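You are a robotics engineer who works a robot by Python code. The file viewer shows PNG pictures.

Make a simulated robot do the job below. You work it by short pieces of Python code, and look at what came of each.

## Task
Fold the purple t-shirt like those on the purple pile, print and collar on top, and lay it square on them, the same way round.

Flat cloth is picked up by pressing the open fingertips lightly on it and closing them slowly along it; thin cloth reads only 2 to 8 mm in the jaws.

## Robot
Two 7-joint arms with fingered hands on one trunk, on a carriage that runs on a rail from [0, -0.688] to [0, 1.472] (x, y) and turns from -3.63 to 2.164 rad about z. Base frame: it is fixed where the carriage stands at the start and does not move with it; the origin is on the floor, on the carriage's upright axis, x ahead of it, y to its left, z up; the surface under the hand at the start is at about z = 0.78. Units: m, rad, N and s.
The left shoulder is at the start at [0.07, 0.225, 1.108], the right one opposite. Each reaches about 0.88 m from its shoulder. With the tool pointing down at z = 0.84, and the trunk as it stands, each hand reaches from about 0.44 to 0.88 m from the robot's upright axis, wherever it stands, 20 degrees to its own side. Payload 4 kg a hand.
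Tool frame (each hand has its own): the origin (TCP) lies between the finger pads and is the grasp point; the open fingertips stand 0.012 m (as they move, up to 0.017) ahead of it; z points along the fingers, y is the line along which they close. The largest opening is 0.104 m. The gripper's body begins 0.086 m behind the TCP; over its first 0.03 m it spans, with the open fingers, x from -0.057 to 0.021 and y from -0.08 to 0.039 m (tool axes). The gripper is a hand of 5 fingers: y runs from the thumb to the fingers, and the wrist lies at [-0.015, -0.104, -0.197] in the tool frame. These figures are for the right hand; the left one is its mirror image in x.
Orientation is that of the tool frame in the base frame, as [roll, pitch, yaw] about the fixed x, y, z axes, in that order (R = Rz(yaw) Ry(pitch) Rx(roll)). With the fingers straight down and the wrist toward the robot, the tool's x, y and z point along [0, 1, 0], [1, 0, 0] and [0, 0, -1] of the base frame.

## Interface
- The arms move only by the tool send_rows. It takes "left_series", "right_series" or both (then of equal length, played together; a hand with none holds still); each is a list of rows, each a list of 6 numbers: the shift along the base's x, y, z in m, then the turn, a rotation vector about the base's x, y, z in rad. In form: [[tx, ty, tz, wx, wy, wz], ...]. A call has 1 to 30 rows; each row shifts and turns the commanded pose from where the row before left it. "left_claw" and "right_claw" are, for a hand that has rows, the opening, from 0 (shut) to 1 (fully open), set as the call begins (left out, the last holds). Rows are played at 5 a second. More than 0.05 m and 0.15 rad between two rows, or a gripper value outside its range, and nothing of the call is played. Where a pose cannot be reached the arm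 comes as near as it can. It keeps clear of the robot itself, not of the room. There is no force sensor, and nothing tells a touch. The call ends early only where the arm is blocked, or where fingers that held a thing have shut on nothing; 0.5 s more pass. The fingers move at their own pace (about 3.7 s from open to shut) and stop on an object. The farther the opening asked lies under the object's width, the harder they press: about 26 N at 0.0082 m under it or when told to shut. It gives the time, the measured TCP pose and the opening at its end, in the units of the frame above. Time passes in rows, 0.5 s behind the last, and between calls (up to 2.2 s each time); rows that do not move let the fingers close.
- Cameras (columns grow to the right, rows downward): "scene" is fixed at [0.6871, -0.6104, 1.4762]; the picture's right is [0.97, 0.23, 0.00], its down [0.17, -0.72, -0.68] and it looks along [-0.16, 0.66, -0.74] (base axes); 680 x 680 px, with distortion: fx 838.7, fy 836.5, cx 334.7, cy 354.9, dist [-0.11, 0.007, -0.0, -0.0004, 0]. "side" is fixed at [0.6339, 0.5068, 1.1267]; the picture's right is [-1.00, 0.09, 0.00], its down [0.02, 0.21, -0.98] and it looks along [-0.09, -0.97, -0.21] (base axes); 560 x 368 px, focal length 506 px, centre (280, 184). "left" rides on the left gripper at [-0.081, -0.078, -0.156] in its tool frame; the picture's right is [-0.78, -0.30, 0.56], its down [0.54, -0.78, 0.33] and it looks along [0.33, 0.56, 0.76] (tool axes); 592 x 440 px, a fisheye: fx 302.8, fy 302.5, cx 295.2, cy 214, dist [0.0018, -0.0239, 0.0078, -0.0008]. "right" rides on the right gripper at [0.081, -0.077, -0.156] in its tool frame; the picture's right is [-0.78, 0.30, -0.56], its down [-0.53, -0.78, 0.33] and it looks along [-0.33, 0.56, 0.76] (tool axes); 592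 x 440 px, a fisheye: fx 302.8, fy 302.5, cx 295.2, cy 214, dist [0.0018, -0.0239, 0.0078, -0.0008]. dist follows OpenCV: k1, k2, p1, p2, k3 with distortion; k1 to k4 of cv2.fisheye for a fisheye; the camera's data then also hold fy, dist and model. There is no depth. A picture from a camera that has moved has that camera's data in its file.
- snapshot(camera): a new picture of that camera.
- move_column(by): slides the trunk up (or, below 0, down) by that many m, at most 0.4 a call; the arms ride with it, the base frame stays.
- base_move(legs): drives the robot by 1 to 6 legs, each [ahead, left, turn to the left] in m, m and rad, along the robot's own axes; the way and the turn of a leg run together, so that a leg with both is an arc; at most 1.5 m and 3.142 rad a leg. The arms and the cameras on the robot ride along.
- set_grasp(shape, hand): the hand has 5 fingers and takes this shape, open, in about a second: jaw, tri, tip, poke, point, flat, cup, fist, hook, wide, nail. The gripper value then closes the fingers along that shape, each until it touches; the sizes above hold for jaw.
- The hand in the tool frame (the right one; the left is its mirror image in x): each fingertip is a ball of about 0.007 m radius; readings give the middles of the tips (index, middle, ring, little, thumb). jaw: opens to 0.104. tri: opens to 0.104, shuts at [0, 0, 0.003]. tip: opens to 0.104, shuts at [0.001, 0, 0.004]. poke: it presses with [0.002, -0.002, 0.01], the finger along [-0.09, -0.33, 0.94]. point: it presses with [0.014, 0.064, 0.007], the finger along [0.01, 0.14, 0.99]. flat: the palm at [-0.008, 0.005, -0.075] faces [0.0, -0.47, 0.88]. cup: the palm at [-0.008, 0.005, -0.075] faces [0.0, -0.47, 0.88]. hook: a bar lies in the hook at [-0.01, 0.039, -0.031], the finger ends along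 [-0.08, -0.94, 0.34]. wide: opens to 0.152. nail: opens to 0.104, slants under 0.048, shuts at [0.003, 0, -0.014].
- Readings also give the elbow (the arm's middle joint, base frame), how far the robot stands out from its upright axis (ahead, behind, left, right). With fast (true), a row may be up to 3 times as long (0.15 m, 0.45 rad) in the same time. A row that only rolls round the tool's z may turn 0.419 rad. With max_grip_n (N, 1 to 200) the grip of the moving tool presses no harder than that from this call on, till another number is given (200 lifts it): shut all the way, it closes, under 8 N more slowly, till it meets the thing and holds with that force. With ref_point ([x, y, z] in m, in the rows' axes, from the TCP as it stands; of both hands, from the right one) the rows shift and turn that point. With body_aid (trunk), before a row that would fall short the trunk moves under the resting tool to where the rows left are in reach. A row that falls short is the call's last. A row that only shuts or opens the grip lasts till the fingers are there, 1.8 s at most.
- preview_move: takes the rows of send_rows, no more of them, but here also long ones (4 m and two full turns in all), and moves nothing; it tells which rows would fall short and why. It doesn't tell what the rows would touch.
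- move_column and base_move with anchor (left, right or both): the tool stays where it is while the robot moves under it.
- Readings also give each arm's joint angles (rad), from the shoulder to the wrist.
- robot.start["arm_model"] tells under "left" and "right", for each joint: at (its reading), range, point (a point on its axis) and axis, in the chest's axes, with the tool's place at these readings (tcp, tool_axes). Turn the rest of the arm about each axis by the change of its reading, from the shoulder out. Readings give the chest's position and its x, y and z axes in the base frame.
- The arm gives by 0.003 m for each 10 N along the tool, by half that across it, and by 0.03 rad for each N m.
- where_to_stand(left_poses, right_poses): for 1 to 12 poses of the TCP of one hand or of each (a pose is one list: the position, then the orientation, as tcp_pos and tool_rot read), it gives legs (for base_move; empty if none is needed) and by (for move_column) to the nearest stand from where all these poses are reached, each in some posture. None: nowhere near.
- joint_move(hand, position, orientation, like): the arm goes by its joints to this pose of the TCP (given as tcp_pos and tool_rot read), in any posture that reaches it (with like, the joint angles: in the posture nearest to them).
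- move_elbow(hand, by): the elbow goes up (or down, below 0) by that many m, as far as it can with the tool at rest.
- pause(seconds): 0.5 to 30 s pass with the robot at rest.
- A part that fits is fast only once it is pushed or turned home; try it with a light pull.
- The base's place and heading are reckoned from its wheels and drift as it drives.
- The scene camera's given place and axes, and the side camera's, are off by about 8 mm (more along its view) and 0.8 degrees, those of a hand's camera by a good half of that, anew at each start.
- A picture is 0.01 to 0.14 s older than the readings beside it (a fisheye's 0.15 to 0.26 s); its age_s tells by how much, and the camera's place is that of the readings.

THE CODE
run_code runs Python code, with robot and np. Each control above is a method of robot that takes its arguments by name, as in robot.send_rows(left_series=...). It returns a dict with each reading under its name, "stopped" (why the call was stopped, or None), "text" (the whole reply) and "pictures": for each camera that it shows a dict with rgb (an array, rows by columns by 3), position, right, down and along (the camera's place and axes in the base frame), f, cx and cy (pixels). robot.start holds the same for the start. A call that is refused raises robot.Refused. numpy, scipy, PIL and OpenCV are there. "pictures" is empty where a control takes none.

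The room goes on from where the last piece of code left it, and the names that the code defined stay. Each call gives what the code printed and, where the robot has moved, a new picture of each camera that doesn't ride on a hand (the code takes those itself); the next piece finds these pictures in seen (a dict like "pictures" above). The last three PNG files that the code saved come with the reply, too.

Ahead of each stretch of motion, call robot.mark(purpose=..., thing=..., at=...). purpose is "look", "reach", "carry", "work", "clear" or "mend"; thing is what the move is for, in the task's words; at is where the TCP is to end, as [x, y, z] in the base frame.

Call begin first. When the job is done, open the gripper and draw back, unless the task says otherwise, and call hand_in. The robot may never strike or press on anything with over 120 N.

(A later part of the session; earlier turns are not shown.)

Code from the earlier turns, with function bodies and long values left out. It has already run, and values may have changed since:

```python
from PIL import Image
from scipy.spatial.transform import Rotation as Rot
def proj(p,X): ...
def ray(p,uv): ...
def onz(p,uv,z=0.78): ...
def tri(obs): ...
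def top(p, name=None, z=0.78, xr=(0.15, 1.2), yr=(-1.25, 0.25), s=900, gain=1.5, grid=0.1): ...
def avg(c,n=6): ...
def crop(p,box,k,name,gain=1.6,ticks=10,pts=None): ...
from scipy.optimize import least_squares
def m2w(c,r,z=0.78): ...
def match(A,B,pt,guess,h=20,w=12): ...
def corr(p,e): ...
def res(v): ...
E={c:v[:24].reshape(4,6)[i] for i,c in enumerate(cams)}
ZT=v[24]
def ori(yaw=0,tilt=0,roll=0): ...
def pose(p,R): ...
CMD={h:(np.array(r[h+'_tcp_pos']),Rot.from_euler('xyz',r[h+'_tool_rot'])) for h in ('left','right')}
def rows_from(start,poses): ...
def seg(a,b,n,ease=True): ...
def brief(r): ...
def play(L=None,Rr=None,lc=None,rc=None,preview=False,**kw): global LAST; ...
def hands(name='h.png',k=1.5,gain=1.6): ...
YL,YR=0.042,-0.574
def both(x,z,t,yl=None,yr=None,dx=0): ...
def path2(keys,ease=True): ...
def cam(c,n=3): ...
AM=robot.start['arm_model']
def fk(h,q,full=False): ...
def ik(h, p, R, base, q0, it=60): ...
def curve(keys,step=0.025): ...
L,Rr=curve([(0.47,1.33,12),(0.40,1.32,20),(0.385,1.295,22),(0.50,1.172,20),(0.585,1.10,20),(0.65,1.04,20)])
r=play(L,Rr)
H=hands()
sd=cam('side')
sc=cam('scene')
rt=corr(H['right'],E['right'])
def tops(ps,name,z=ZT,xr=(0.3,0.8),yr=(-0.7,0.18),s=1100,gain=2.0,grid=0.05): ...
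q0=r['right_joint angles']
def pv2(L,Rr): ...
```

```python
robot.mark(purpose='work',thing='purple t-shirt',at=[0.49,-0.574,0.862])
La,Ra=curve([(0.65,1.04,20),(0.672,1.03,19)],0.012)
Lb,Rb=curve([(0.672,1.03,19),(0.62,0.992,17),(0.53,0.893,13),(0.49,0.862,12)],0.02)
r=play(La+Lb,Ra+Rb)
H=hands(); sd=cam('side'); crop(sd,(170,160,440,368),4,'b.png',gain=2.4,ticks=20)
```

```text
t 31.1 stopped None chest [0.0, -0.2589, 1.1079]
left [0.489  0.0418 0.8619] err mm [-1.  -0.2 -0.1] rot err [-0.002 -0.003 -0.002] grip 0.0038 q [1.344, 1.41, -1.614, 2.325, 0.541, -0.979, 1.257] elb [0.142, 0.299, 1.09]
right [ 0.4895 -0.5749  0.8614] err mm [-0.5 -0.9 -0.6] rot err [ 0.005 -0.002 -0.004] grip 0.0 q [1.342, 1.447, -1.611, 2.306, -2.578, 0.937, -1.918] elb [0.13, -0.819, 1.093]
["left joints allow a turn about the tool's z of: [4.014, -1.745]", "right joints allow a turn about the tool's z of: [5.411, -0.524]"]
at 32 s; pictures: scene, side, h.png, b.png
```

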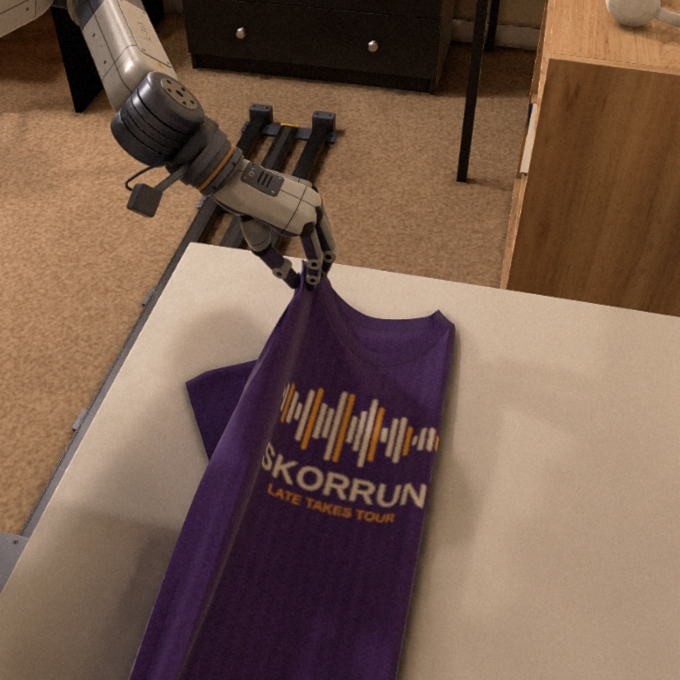

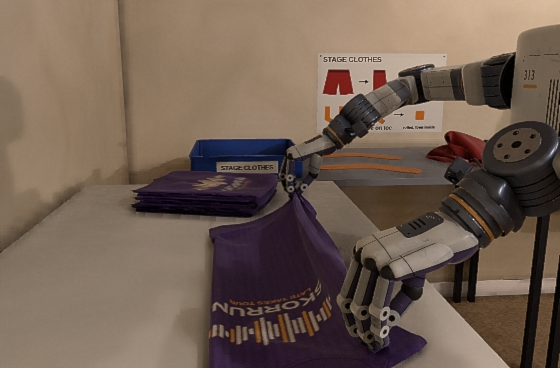

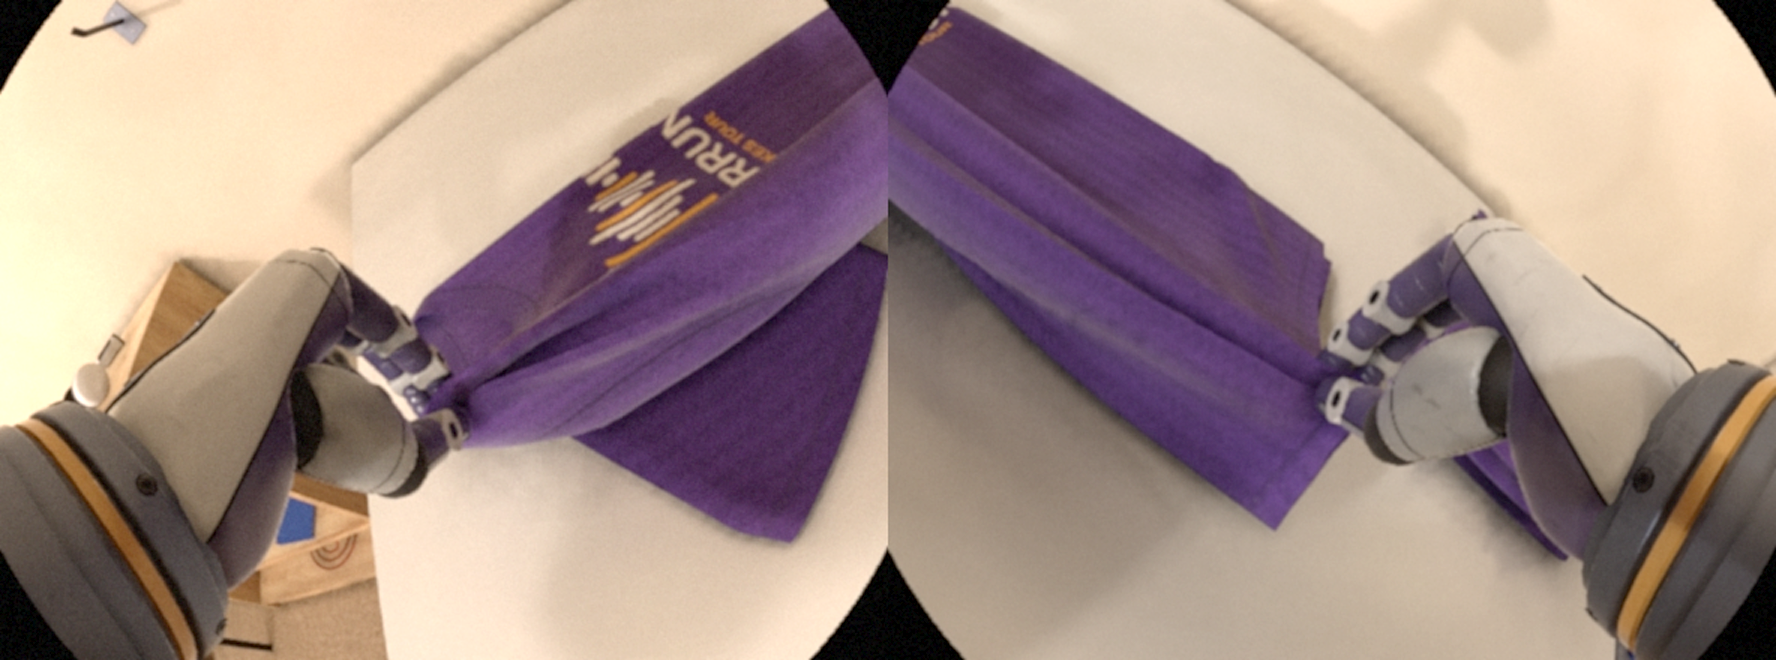

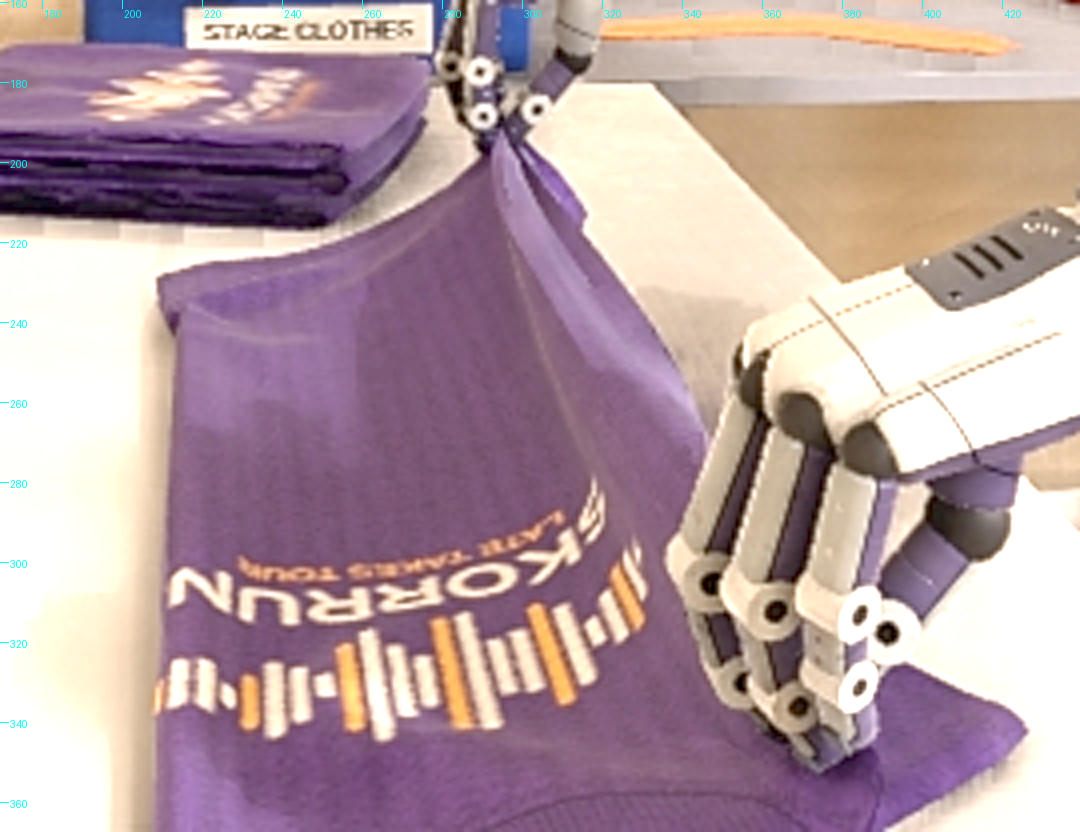

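```python
sc=cam('scene'); rt=corr(H['right'],E['right']); lf=corr(H['left'],E['left'])
X,e=tri([(sd,(316,214)),(rt,(259,353))]); print(X,e,X-CMD['right'][0])
crop(rt,(0,60,380,440),3,'a.png',gain=2.4,ticks=20)
crop(lf,(250,40,592,400),3,'b.png',gain=2.0,ticks=20)
crop(sd,(270,170,370,290),9,'c.png',gain=2.6,ticks=10)
```

```text
[ 0.44330606 -0.5910648   0.80627704] [array([-0.4, -0.2]), array([-0.9,  1.1])] [-0.04669394 -0.0170648  -0.05572296]
at 32 s; pictures: a.png, b.png, c.png
```

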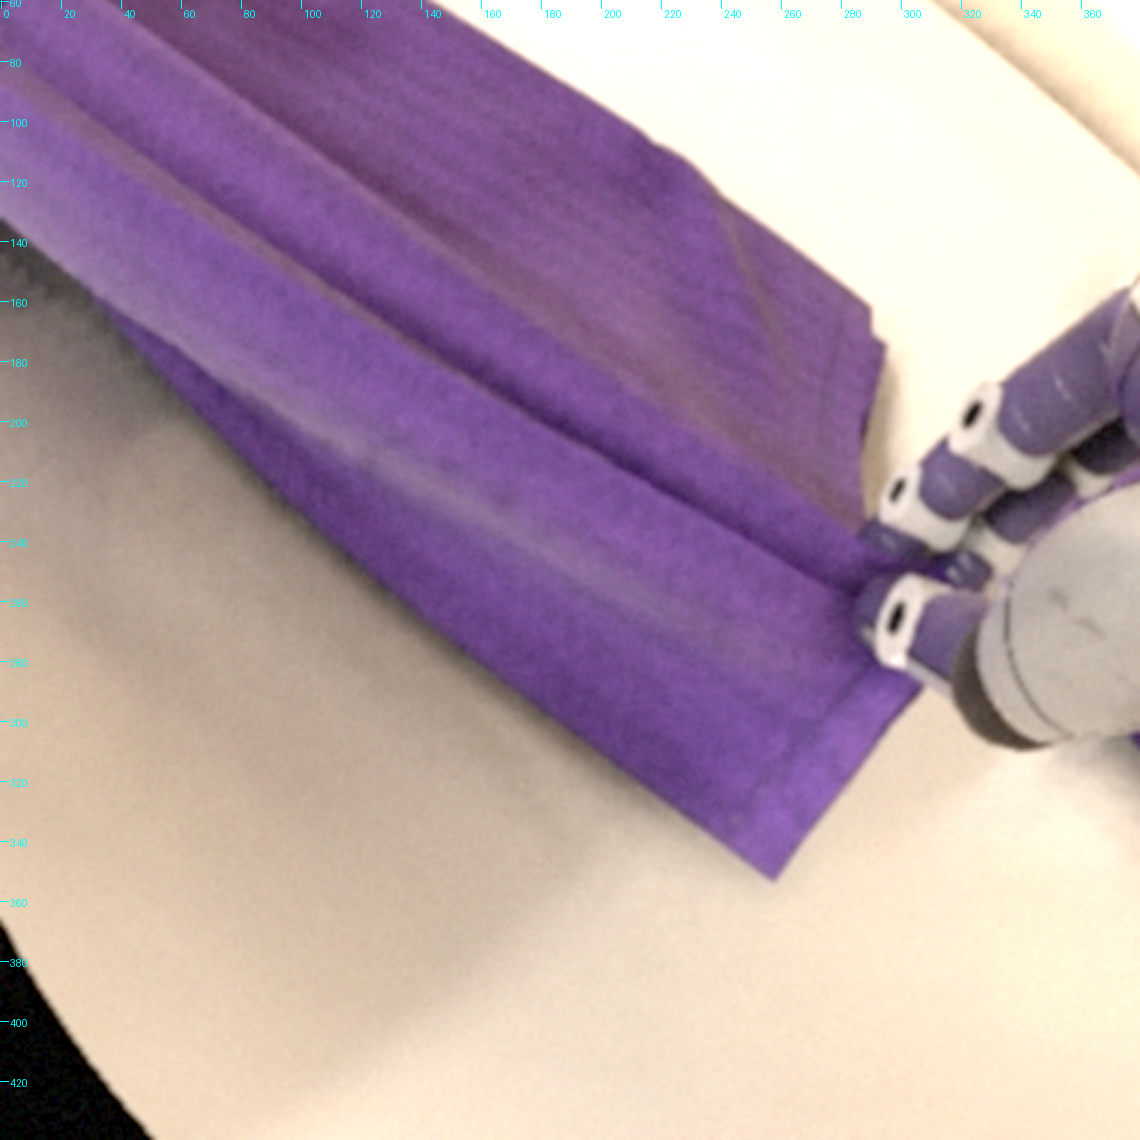

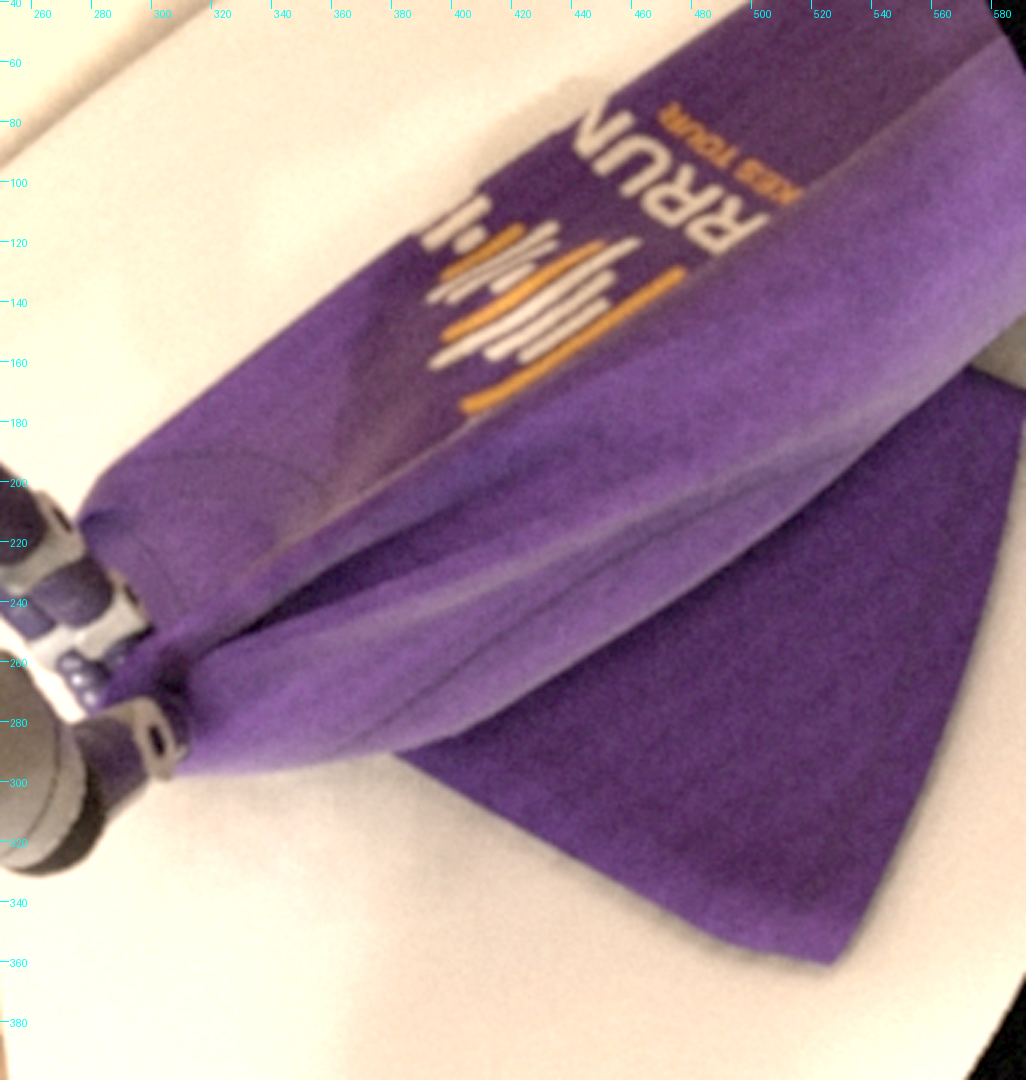

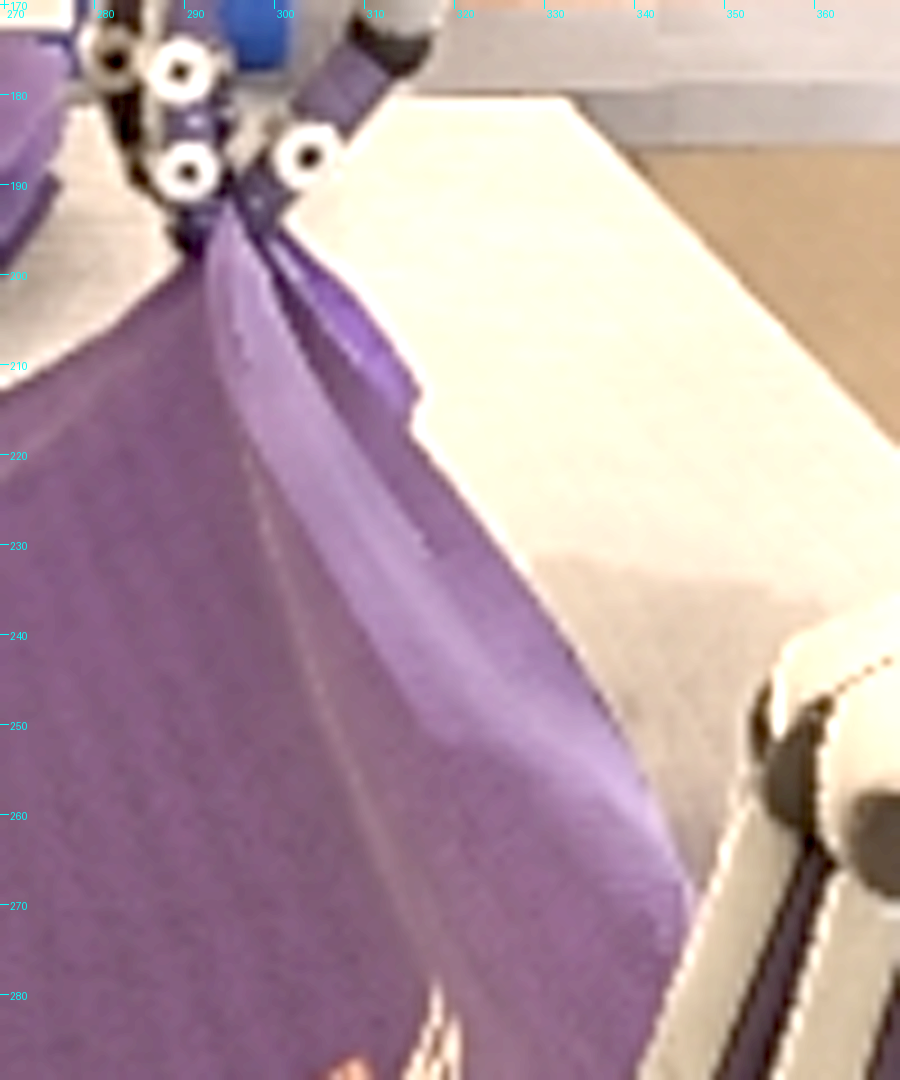

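```python
def ik2(h,p,R,base,q0,w=0.002,mar=0.05):
    B=Rot.from_euler('z',base[1],degrees=True).as_matrix(); pc=B.T@(np.asarray(p)-[0,base[0],base[2]]); Rc=B.T@R.as_matrix()
    rg=np.array(AM[h]['range'])+[mar,-mar]; q0=np.clip(q0,rg[:,0]+1e-6,rg[:,1]-1e-6)
    def f(q):
        pp,RR=fk(h,q); return np.r_[pc-pp,0.2*Rot.from_matrix(Rc@RR.T).as_rotvec(),w*(q-q0)]
    def J(q):
        pp,RR,pts,axs=fk(h,q,True); return np.vstack([-np.cross(axs,pp-pts).T,-0.2*axs.T,w*np.eye(7)])
    s=least_squares(f,q0,J,bounds=(rg[:,0],rg[:,1]),max_nfev=40); q=s.x
    pts=fk(h,q,True)[2]
    return q,np.linalg.norm(s.fun[:6]),B@pts[3]+[0,base[0],base[2]],B@pts[5]+[0,base[0],base[2]]
qr=np.array(r['right_joint angles']); ql=np.array(r['left_joint angles'])
for by in (-0.259,-0.13,0.0):
  for cz in (1.108,1.0):
    for yaw in (0,20):
        s=f'{by} {cz} yaw{yaw}:'; q=qr
        for x,z,t in ((0.5,0.87,25),(0.51,0.87,40),(0.52,0.87,55),(0.50,0.85,60),(0.45,0.83,45),(0.40,0.805,25)):
            q,e,el,wr=ik2('right',(x,-0.574,z),ori(yaw,t),(by,0,cz),q); s+=f' [{e:.3f} q4={q[3]:.2f} q5={q[4]:.2f} q6={q[5]:.2f}]'
        q,e,el,wr=ik2('left',(0.39,0.042,0.803),ori(0,5),(by,0,cz),ql); s+=f' L {e:.3f}'
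        print(s)
```

```text
-0.259 1.108 yaw0: [0.000 q4=2.35 q5=-2.81 q6=0.99] [0.002 q4=2.32 q5=-2.81 q6=0.79] [0.013 q4=2.21 q5=-2.81 q6=0.33] [0.018 q4=2.16 q5=-2.81 q6=0.09] [0.008 q4=2.35 q5=-2.81 q6=0.41] [0.007 q4=2.46 q5=-2.77 q6=0.82] L 0.008
-0.259 1.108 yaw20: [0.000 q4=2.22 q5=-2.73 q6=0.36] [0.033 q4=2.17 q5=-2.81 q6=0.13] [0.000 q4=2.07 q5=-2.81 q6=-0.03] [0.000 q4=2.03 q5=-2.81 q6=-0.20] [0.000 q4=2.21 q5=-2.76 q6=0.03] [0.000 q4=2.36 q5=-2.62 q6=0.35] L 0.008
-0.259 1.0 yaw0: [0.000 q4=2.41 q5=-2.52 q6=0.98] [0.020 q4=2.43 q5=-2.81 q6=0.82] [0.058 q4=2.40 q5=-2.81 q6=0.53] [0.066 q4=2.43 q5=-2.81 q6=0.37] [0.039 q4=2.46 q5=-2.81 q6=0.47] [0.049 q4=2.46 q5=-2.35 q6=0.74] L 0.028
-0.259 1.0 yaw20: [0.000 q4=2.27 q5=-2.05 q6=0.57] [0.000 q4=2.29 q5=-2.81 q6=0.28] [0.025 q4=2.24 q5=-2.81 q6=0.10] [0.030 q4=2.19 q5=-2.10 q6=-0.22] [0.000 q4=2.40 q5=-2.34 q6=0.26] [0.011 q4=2.46 q5=-2.00 q6=0.59] L 0.028
-0.13 1.108 yaw0: [0.000 q4=2.12 q5=-2.81 q6=0.42] [0.022 q4=2.09 q5=-2.81 q6=0.27] [0.055 q4=2.05 q5=-2.81 q6=0.06] [0.061 q4=1.88 q5=-2.01 q6=-0.52] [0.026 q4=2.14 q5=-2.81 q6=0.10] [0.000 q4=2.23 q5=-2.72 q6=0.35] L 0.021
-0.13 1.108 yaw20: [0.000 q4=1.92 q5=-2.81 q6=-0.12] [0.000 q4=1.88 q5=-1.98 q6=-0.41] [0.002 q4=1.77 q5=-1.94 q6=-0.73] [0.008 q4=1.71 q5=-1.97 q6=-0.92] [0.000 q4=1.90 q5=-2.17 q6=-0.53] [0.000 q4=2.05 q5=-2.40 q6=-0.20] L 0.021
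-0.13 1.0 yaw0: [0.000 q4=2.17 q5=-2.18 q6=0.60] [0.000 q4=2.21 q5=-2.81 q6=0.41] [0.008 q4=2.17 q5=-2.81 q6=0.27] [0.013 q4=2.18 q5=-2.81 q6=0.14] [0.000 q4=2.30 q5=-2.66 q6=0.31] [0.000 q4=2.37 q5=-2.21 q6=0.57] L 0.040
-0.13 1.0 yaw20: [0.024 q4=2.08 q5=-1.58 q6=0.04] [0.000 q4=1.98 q5=-1.89 q6=-0.44] [0.000 q4=1.93 q5=-1.78 q6=-0.70] [0.000 q4=1.93 q5=-1.84 q6=-0.80] [0.000 q4=2.07 q5=-1.88 q6=-0.63] [0.000 q4=2.17 q5=-1.97 q6=-0.44] L 0.040
0.0 1.108 yaw0: [0.000 q4=1.75 q5=-2.71 q6=-0.03] [0.001 q4=1.73 q5=-1.89 q6=-0.19] [0.010 q4=1.61 q5=-1.88 q6=-0.59] [0.016 q4=1.55 q5=-1.78 q6=-0.90] [0.000 q4=1.75 q5=-2.02 q6=-0.40] [0.000 q4=1.85 q5=-2.17 q6=-0.15] L 0.000
0.0 1.108 yaw20: [0.000 q4=1.49 q5=-2.81 q6=-0.53] [0.000 q4=1.43 q5=-2.43 q6=-0.71] [0.000 q4=1.32 q5=-2.24 q6=-0.95] [0.000 q4=1.28 q5=-2.15 q6=-1.10] [0.000 q4=1.46 q5=-2.10 q6=-1.00] [0.000 q4=1.61 q5=-2.17 q6=-0.77] L 0.000
0.0 1.0 yaw0: [0.011 q4=1.85 q5=-1.58 q6=0.24] [0.000 q4=1.83 q5=-1.72 q6=-0.19] [0.001 q4=1.80 q5=-1.89 q6=-0.27] [0.000 q4=1.80 q5=-1.98 q6=-0.39] [0.000 q4=1.91 q5=-2.14 q6=-0.22] [0.000 q4=1.97 q5=-2.27 q6=-0.19] L 0.000
0.0 1.0 yaw20: [0.000 q4=1.54 q5=-2.81 q6=-0.61] [0.000 q4=1.53 q5=-2.58 q6=-0.65] [0.000 q4=1.48 q5=-2.27 q6=-0.83] [0.000 q4=1.48 q5=-2.13 q6=-0.99] [0.000 q4=1.62 q5=-2.21 q6=-0.88] [0.000 q4=1.73 q5=-2.34 q6=-0.75] L 0.000
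at 32 s; pictures: none, as the robot has not moved
```

```python
def keypath(start,keys):
    o=[]; a=start
    for b,n in keys: o+=seg(a,b,n,False); a=b
    return o
def K(x,y,z,yaw=0,t=0,roll=0): return (np.array([x,y,z],float),ori(yaw,t,roll))
def pv1(h,ps):
    r=robot.preview_move(**{h+'_series':rows_from(CMD[h],ps)})
    return [l[:330] for l in r['text'].split('\n') if 'fingertips' not in l]
for yaw in (0,8,14,20,26):
  for T in (45,58):
    ps=keypath(CMD['right'],[(K(0.51,YR,0.875,yaw*.5,(12+T)/2),4),(K(0.51,YR,0.872,yaw,T),4),(K(0.48,YR,0.848,yaw,T),2),(K(0.44,YR,0.828,yaw,40),3),(K(0.40,YR,0.806,yaw/2,15),4)])
    print(yaw,T,pv1('right',ps))
```

```text
0 45 ['every row is in reach']
0 58 ['right hand would fall short: row 9 (row 9: joint 5, 7 at its end (1 is at the shoulder); short by 0.019 m and 0.017 rad; another posture of the arm reaches the last pose; with body_aid the robot looks for a place from which the rows are in reach)']
8 45 ['every row is in reach']
8 58 ['every row is in reach']
14 45 ['every row is in reach']
14 58 ['every row is in reach']
20 45 ['every row is in reach']
20 58 ['every row is in reach']
26 45 ['every row is in reach']
26 58 ['every row is in reach']
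at 32 s; pictures: scene, side
```

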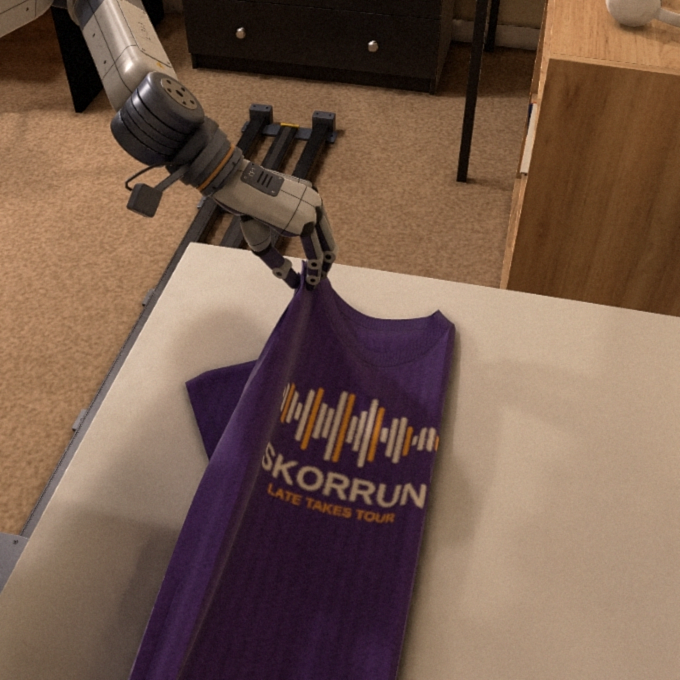

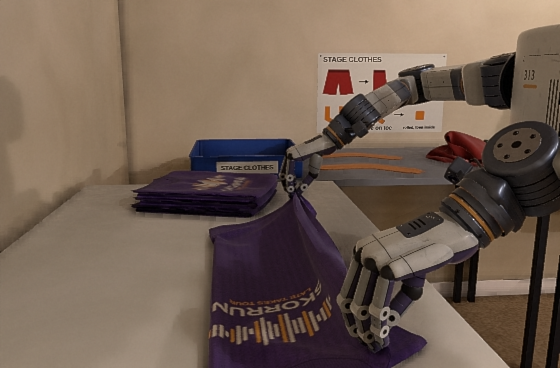

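```python
robot.mark(purpose='work',thing='purple t-shirt',at=[0.505,-0.574,0.868])
ps=keypath(CMD['right'],[(K(0.505,YR,0.872,5,34),4),(K(0.505,YR,0.868,10,56),4)])
print(pv1('right',ps))
r=play(None,ps)
H=hands(); sd=cam('side'); crop(sd,(250,150,400,290),7,'b.png',gain=2.6,ticks=10)
```

```text
['every row is in reach']
t 35.8 stopped None chest [0.0001, -0.259, 1.1073]
left [0.4898 0.0416 0.8621] err mm [-0.2 -0.4  0.1] rot err [-0.002 -0.003 -0.002] grip 0.0038 q [1.347, 1.408, -1.613, 2.323, 0.546, -0.981, 1.253] elb [0.142, 0.298, 1.09]
right [ 0.5046 -0.5747  0.8678] err mm [-0.4 -0.7 -0.2] rot err [-0.001  0.004 -0.   ] grip 0.0 q [-0.422, 0.632, 0.183, 2.189, -2.88, 0.14, -2.749] elb [-0.024, -0.688, 0.851]
["right joints allow a turn about the tool's z of: [0.698, -0.873]"]
at 36 s; pictures: scene, side, h.png, b.png
```

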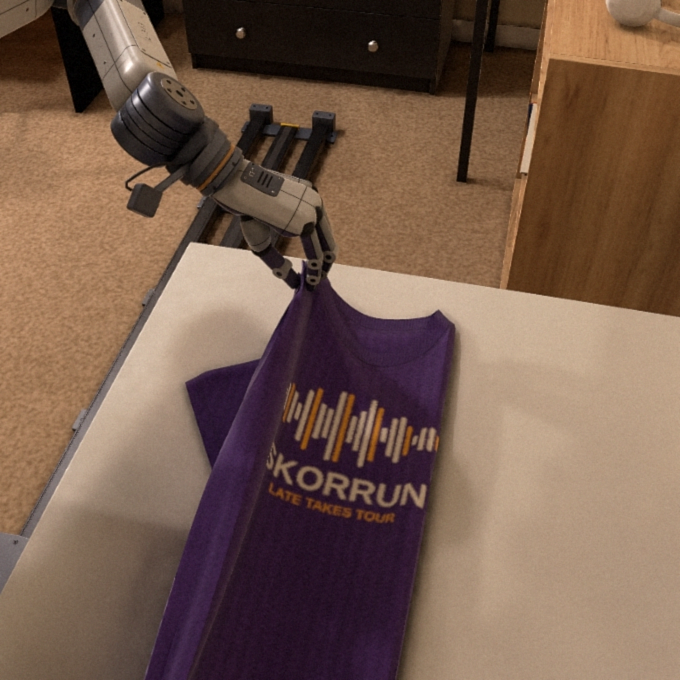

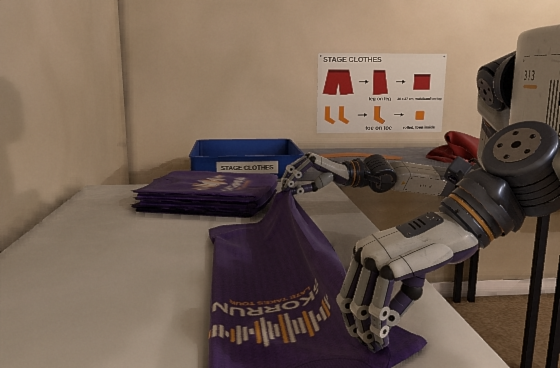

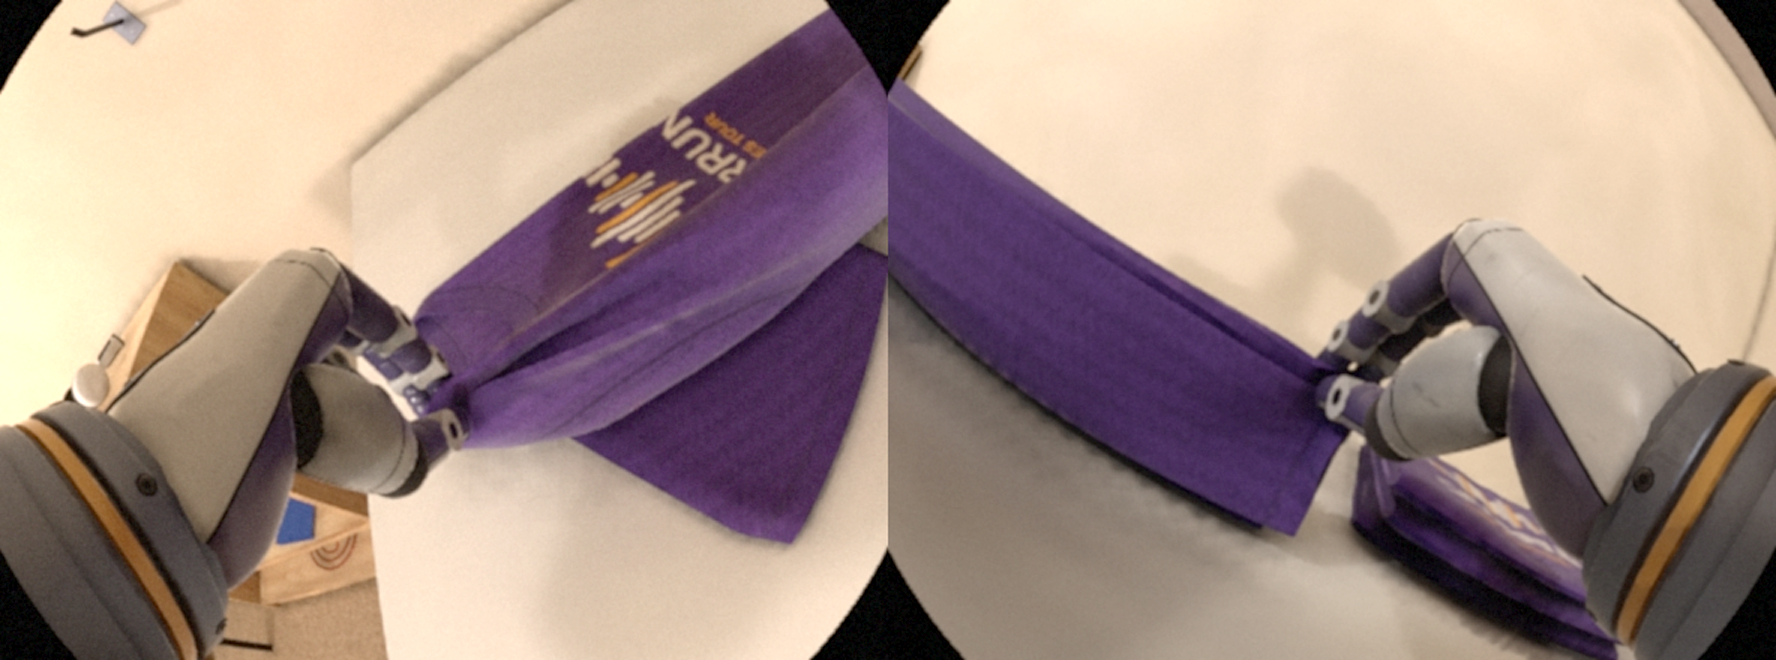

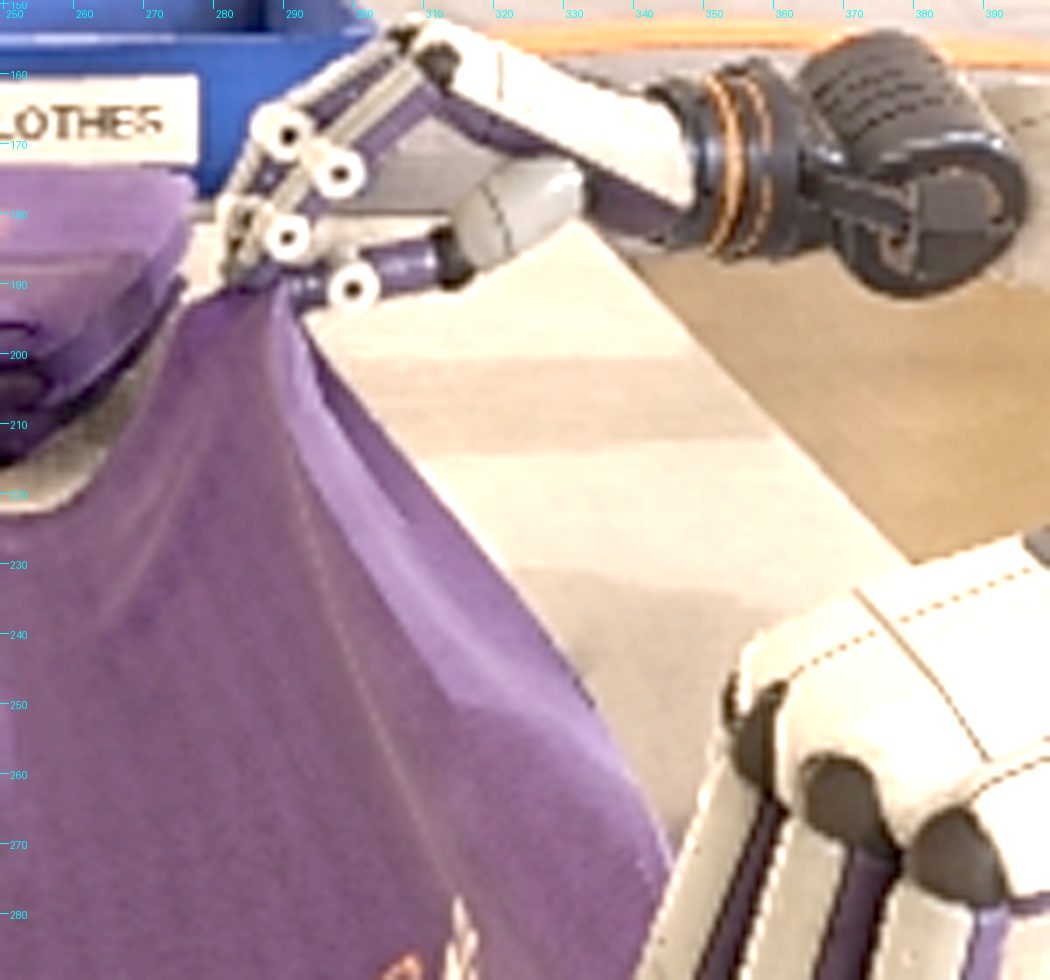

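```python
rt=corr(H['right'],E['right']); w=ray(rt,(271,357)); o=rt['position']
for t in np.arange(0.19,0.25,0.01):
    X=o+w*t; print(np.round(X,3),round(np.linalg.norm(X-CMD['right'][0]),3))
Rr=keypath(CMD['right'],[(K(0.492,YR,0.849,10,56),2),(K(0.465,YR,0.835,10,54),2),(K(0.435,YR,0.824,10,47),2)])
L=keypath(CMD['left'],[(K(0.483,YL,0.852,0,12),2),(K(0.462,YL,0.837,0,11),2),(K(0.435,YL,0.824,0,10),2)])
print(pv2(L,Rr))
R2=keypath(Rr[-1],[(K(0.39,YR,0.808,6,25),4)]); L2=keypath(L[-1],[(K(0.39,YL,0.806,0,6),4)])
print(pv2(L+L2,Rr+R2))
```

```text
[ 0.482 -0.589  0.811] 0.063
[ 0.491 -0.592  0.807] 0.065
[ 0.499 -0.595  0.803] 0.069
[ 0.508 -0.599  0.799] 0.074
[ 0.516 -0.602  0.795] 0.079
[ 0.525 -0.605  0.791] 0.086
['every row is in reach']
['every row is in reach']
at 36 s; pictures: scene, side
```

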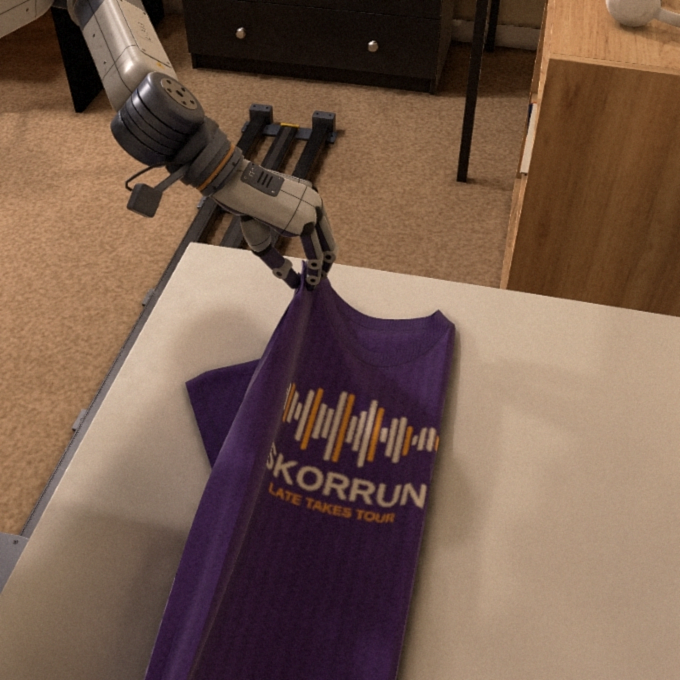

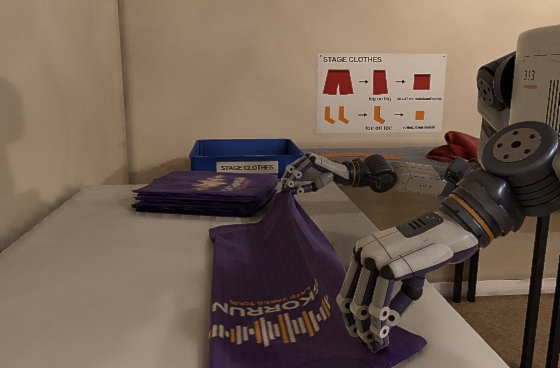

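```python
robot.mark(purpose='work',thing='purple t-shirt',at=[0.435,-0.574,0.824])
r=play(L,Rr)
H=hands(); sd=cam('side'); sc=cam('scene'); rt=corr(H['right'],E['right']); lf=corr(H['left'],E['left'])
tops([sc,sd],'a.png',z=0.79,s=1100)
```

```text
t 37.9 stopped None chest [0.0003, -0.2589, 1.1073]
left [0.4349 0.0415 0.8236] err mm [-0.1 -0.5 -0.4] rot err [-0.002 -0.     0.   ] grip 0.0038 q [1.223, 1.492, -1.669, 2.431, 0.372, -0.969, 1.361] elb [0.113, 0.303, 1.09]
right [ 0.4354 -0.5744  0.8238] err mm [ 0.4 -0.4 -0.2] rot err [ 0.    -0.001 -0.003] grip 0.0 q [-0.691, 0.621, 0.267, 2.293, -2.861, 0.155, -2.777] elb [-0.0901, -0.686, 0.884]
["left joints allow a turn about the tool's z of: [0.524, -1.745]", "right joints allow a turn about the tool's z of: [0.698, -0.873]"]
at 40 s; pictures: scene, side, h.png, a.png
```

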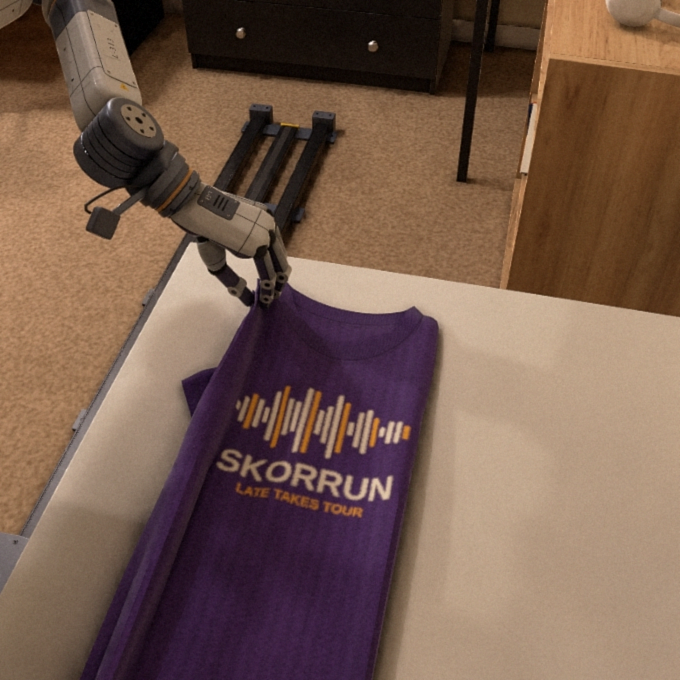

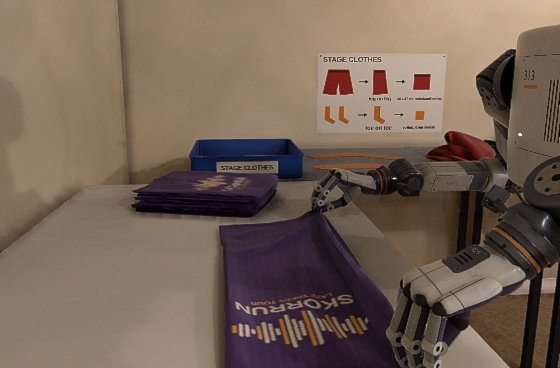

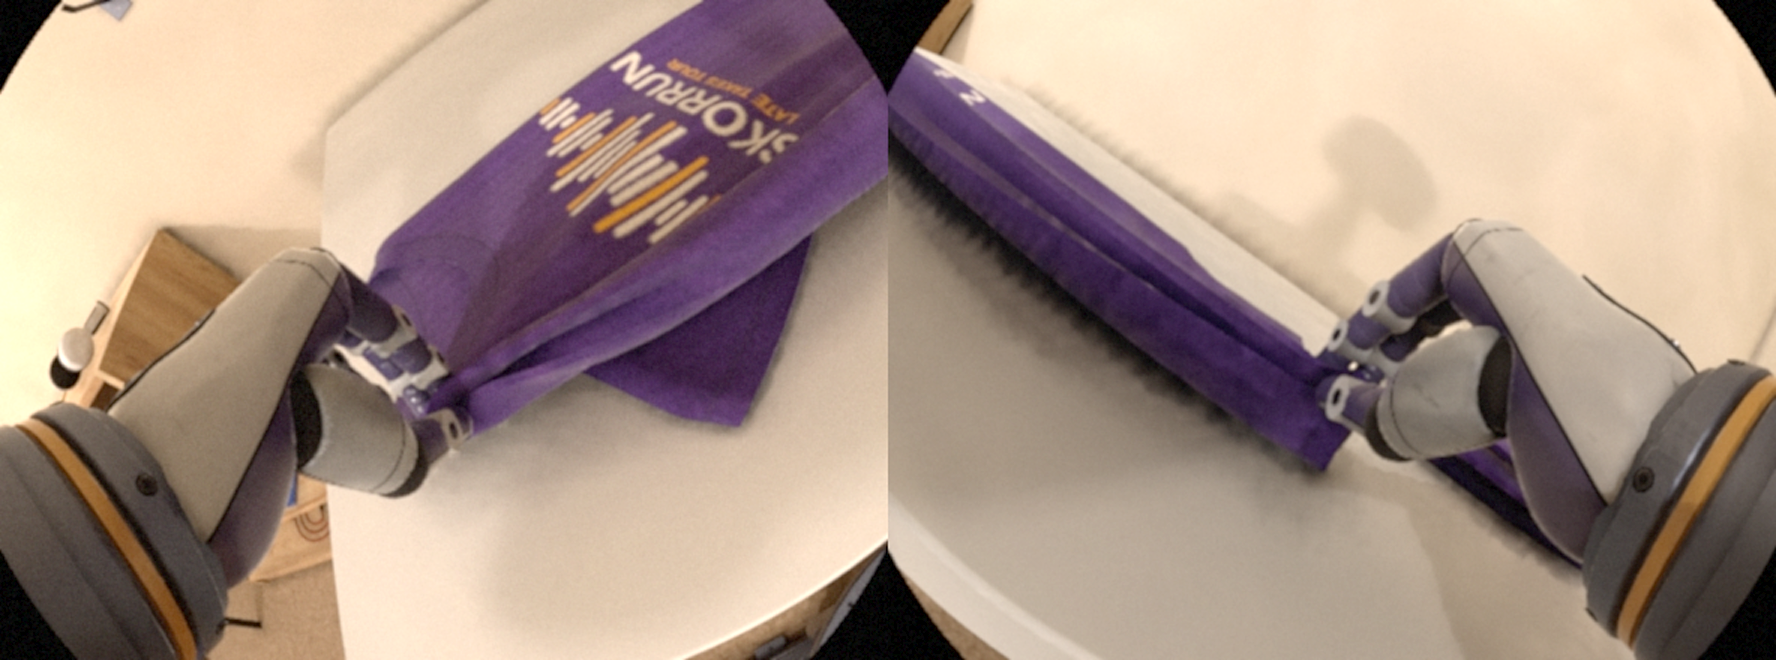

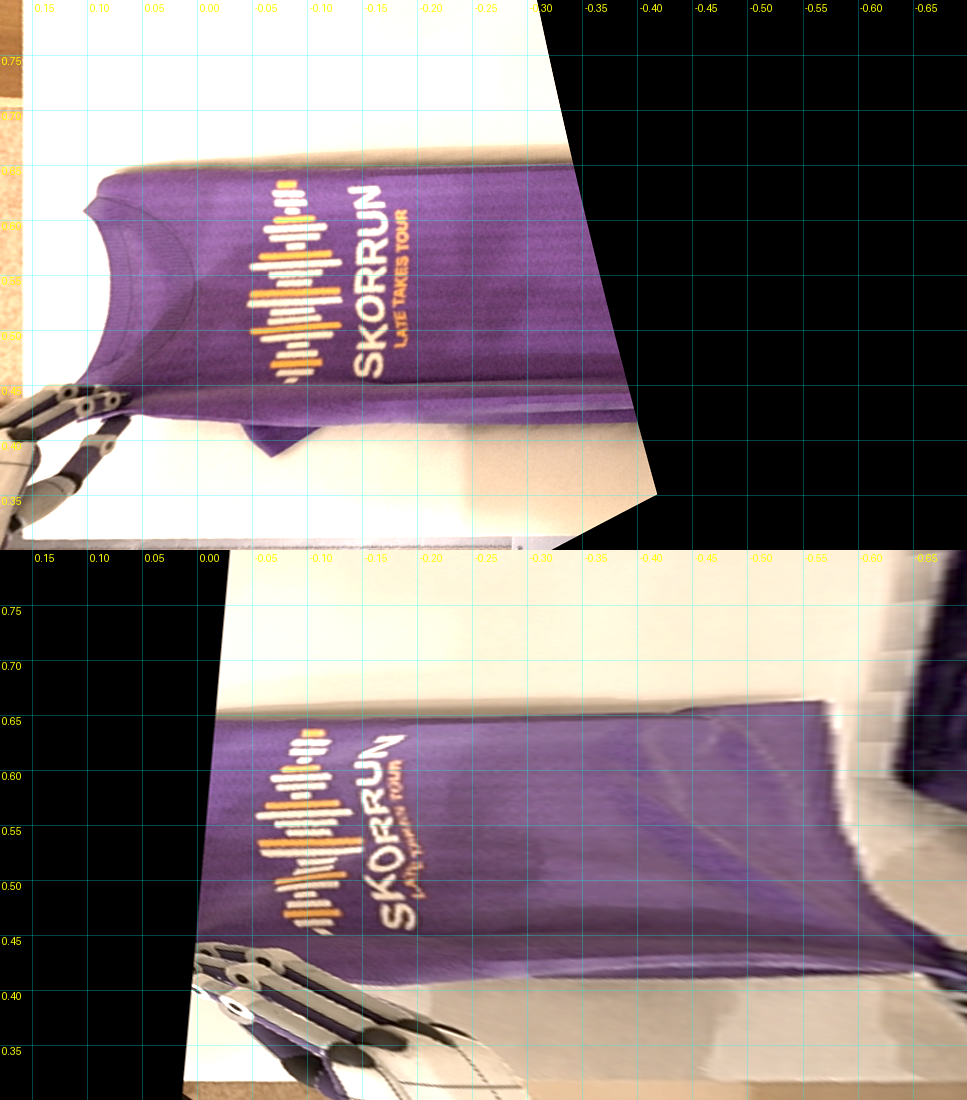

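```python
print(onz(rt,(292,313),0.784))
R2=keypath(CMD['right'],[(K(0.408,YR,0.812,8,35),3),(K(0.392,YR,0.804,5,26),2)]); L2=keypath(CMD['left'],[(K(0.411,YL,0.813,0,9),3),(K(0.397,YL,0.806,0,8),2)])
print(pv2(L2,R2))
robot.mark(purpose='work',thing='purple t-shirt',at=[0.392,-0.574,0.804])
r=play(L2,R2)
H=hands(); sd=cam('side'); sc=cam('scene'); rt=corr(H['right'],E['right']); lf=corr(H['left'],E['left'])
tops([sc,sd],'a.png',z=0.79,s=1100)
```

```text
[ 0.45215083 -0.59928074  0.784     ]
['every row is in reach']
t 42.2 stopped None chest [0.0, -0.259, 1.1073]
left [0.397  0.0417 0.8059] err mm [ 0.  -0.3 -0.1] rot err [-0.002  0.    -0.004] grip 0.0038 q [1.155, 1.55, -1.709, 2.498, 0.283, -0.962, 1.407] elb [0.094, 0.306, 1.094]
right [ 0.3915 -0.5745  0.8041] err mm [-0.5 -0.5  0.1] rot err [ 0.    -0.002 -0.003] grip 0.0 q [-0.738, 0.689, 0.321, 2.477, -2.815, 0.672, -2.691] elb [-0.09, -0.705, 0.9039]
["left joints allow a turn about the tool's z of: [0.524, 0.0]", "right joints allow a turn about the tool's z of: [0.175, -0.524]"]
at 42 s; pictures: scene, side, h.png, a.png
```

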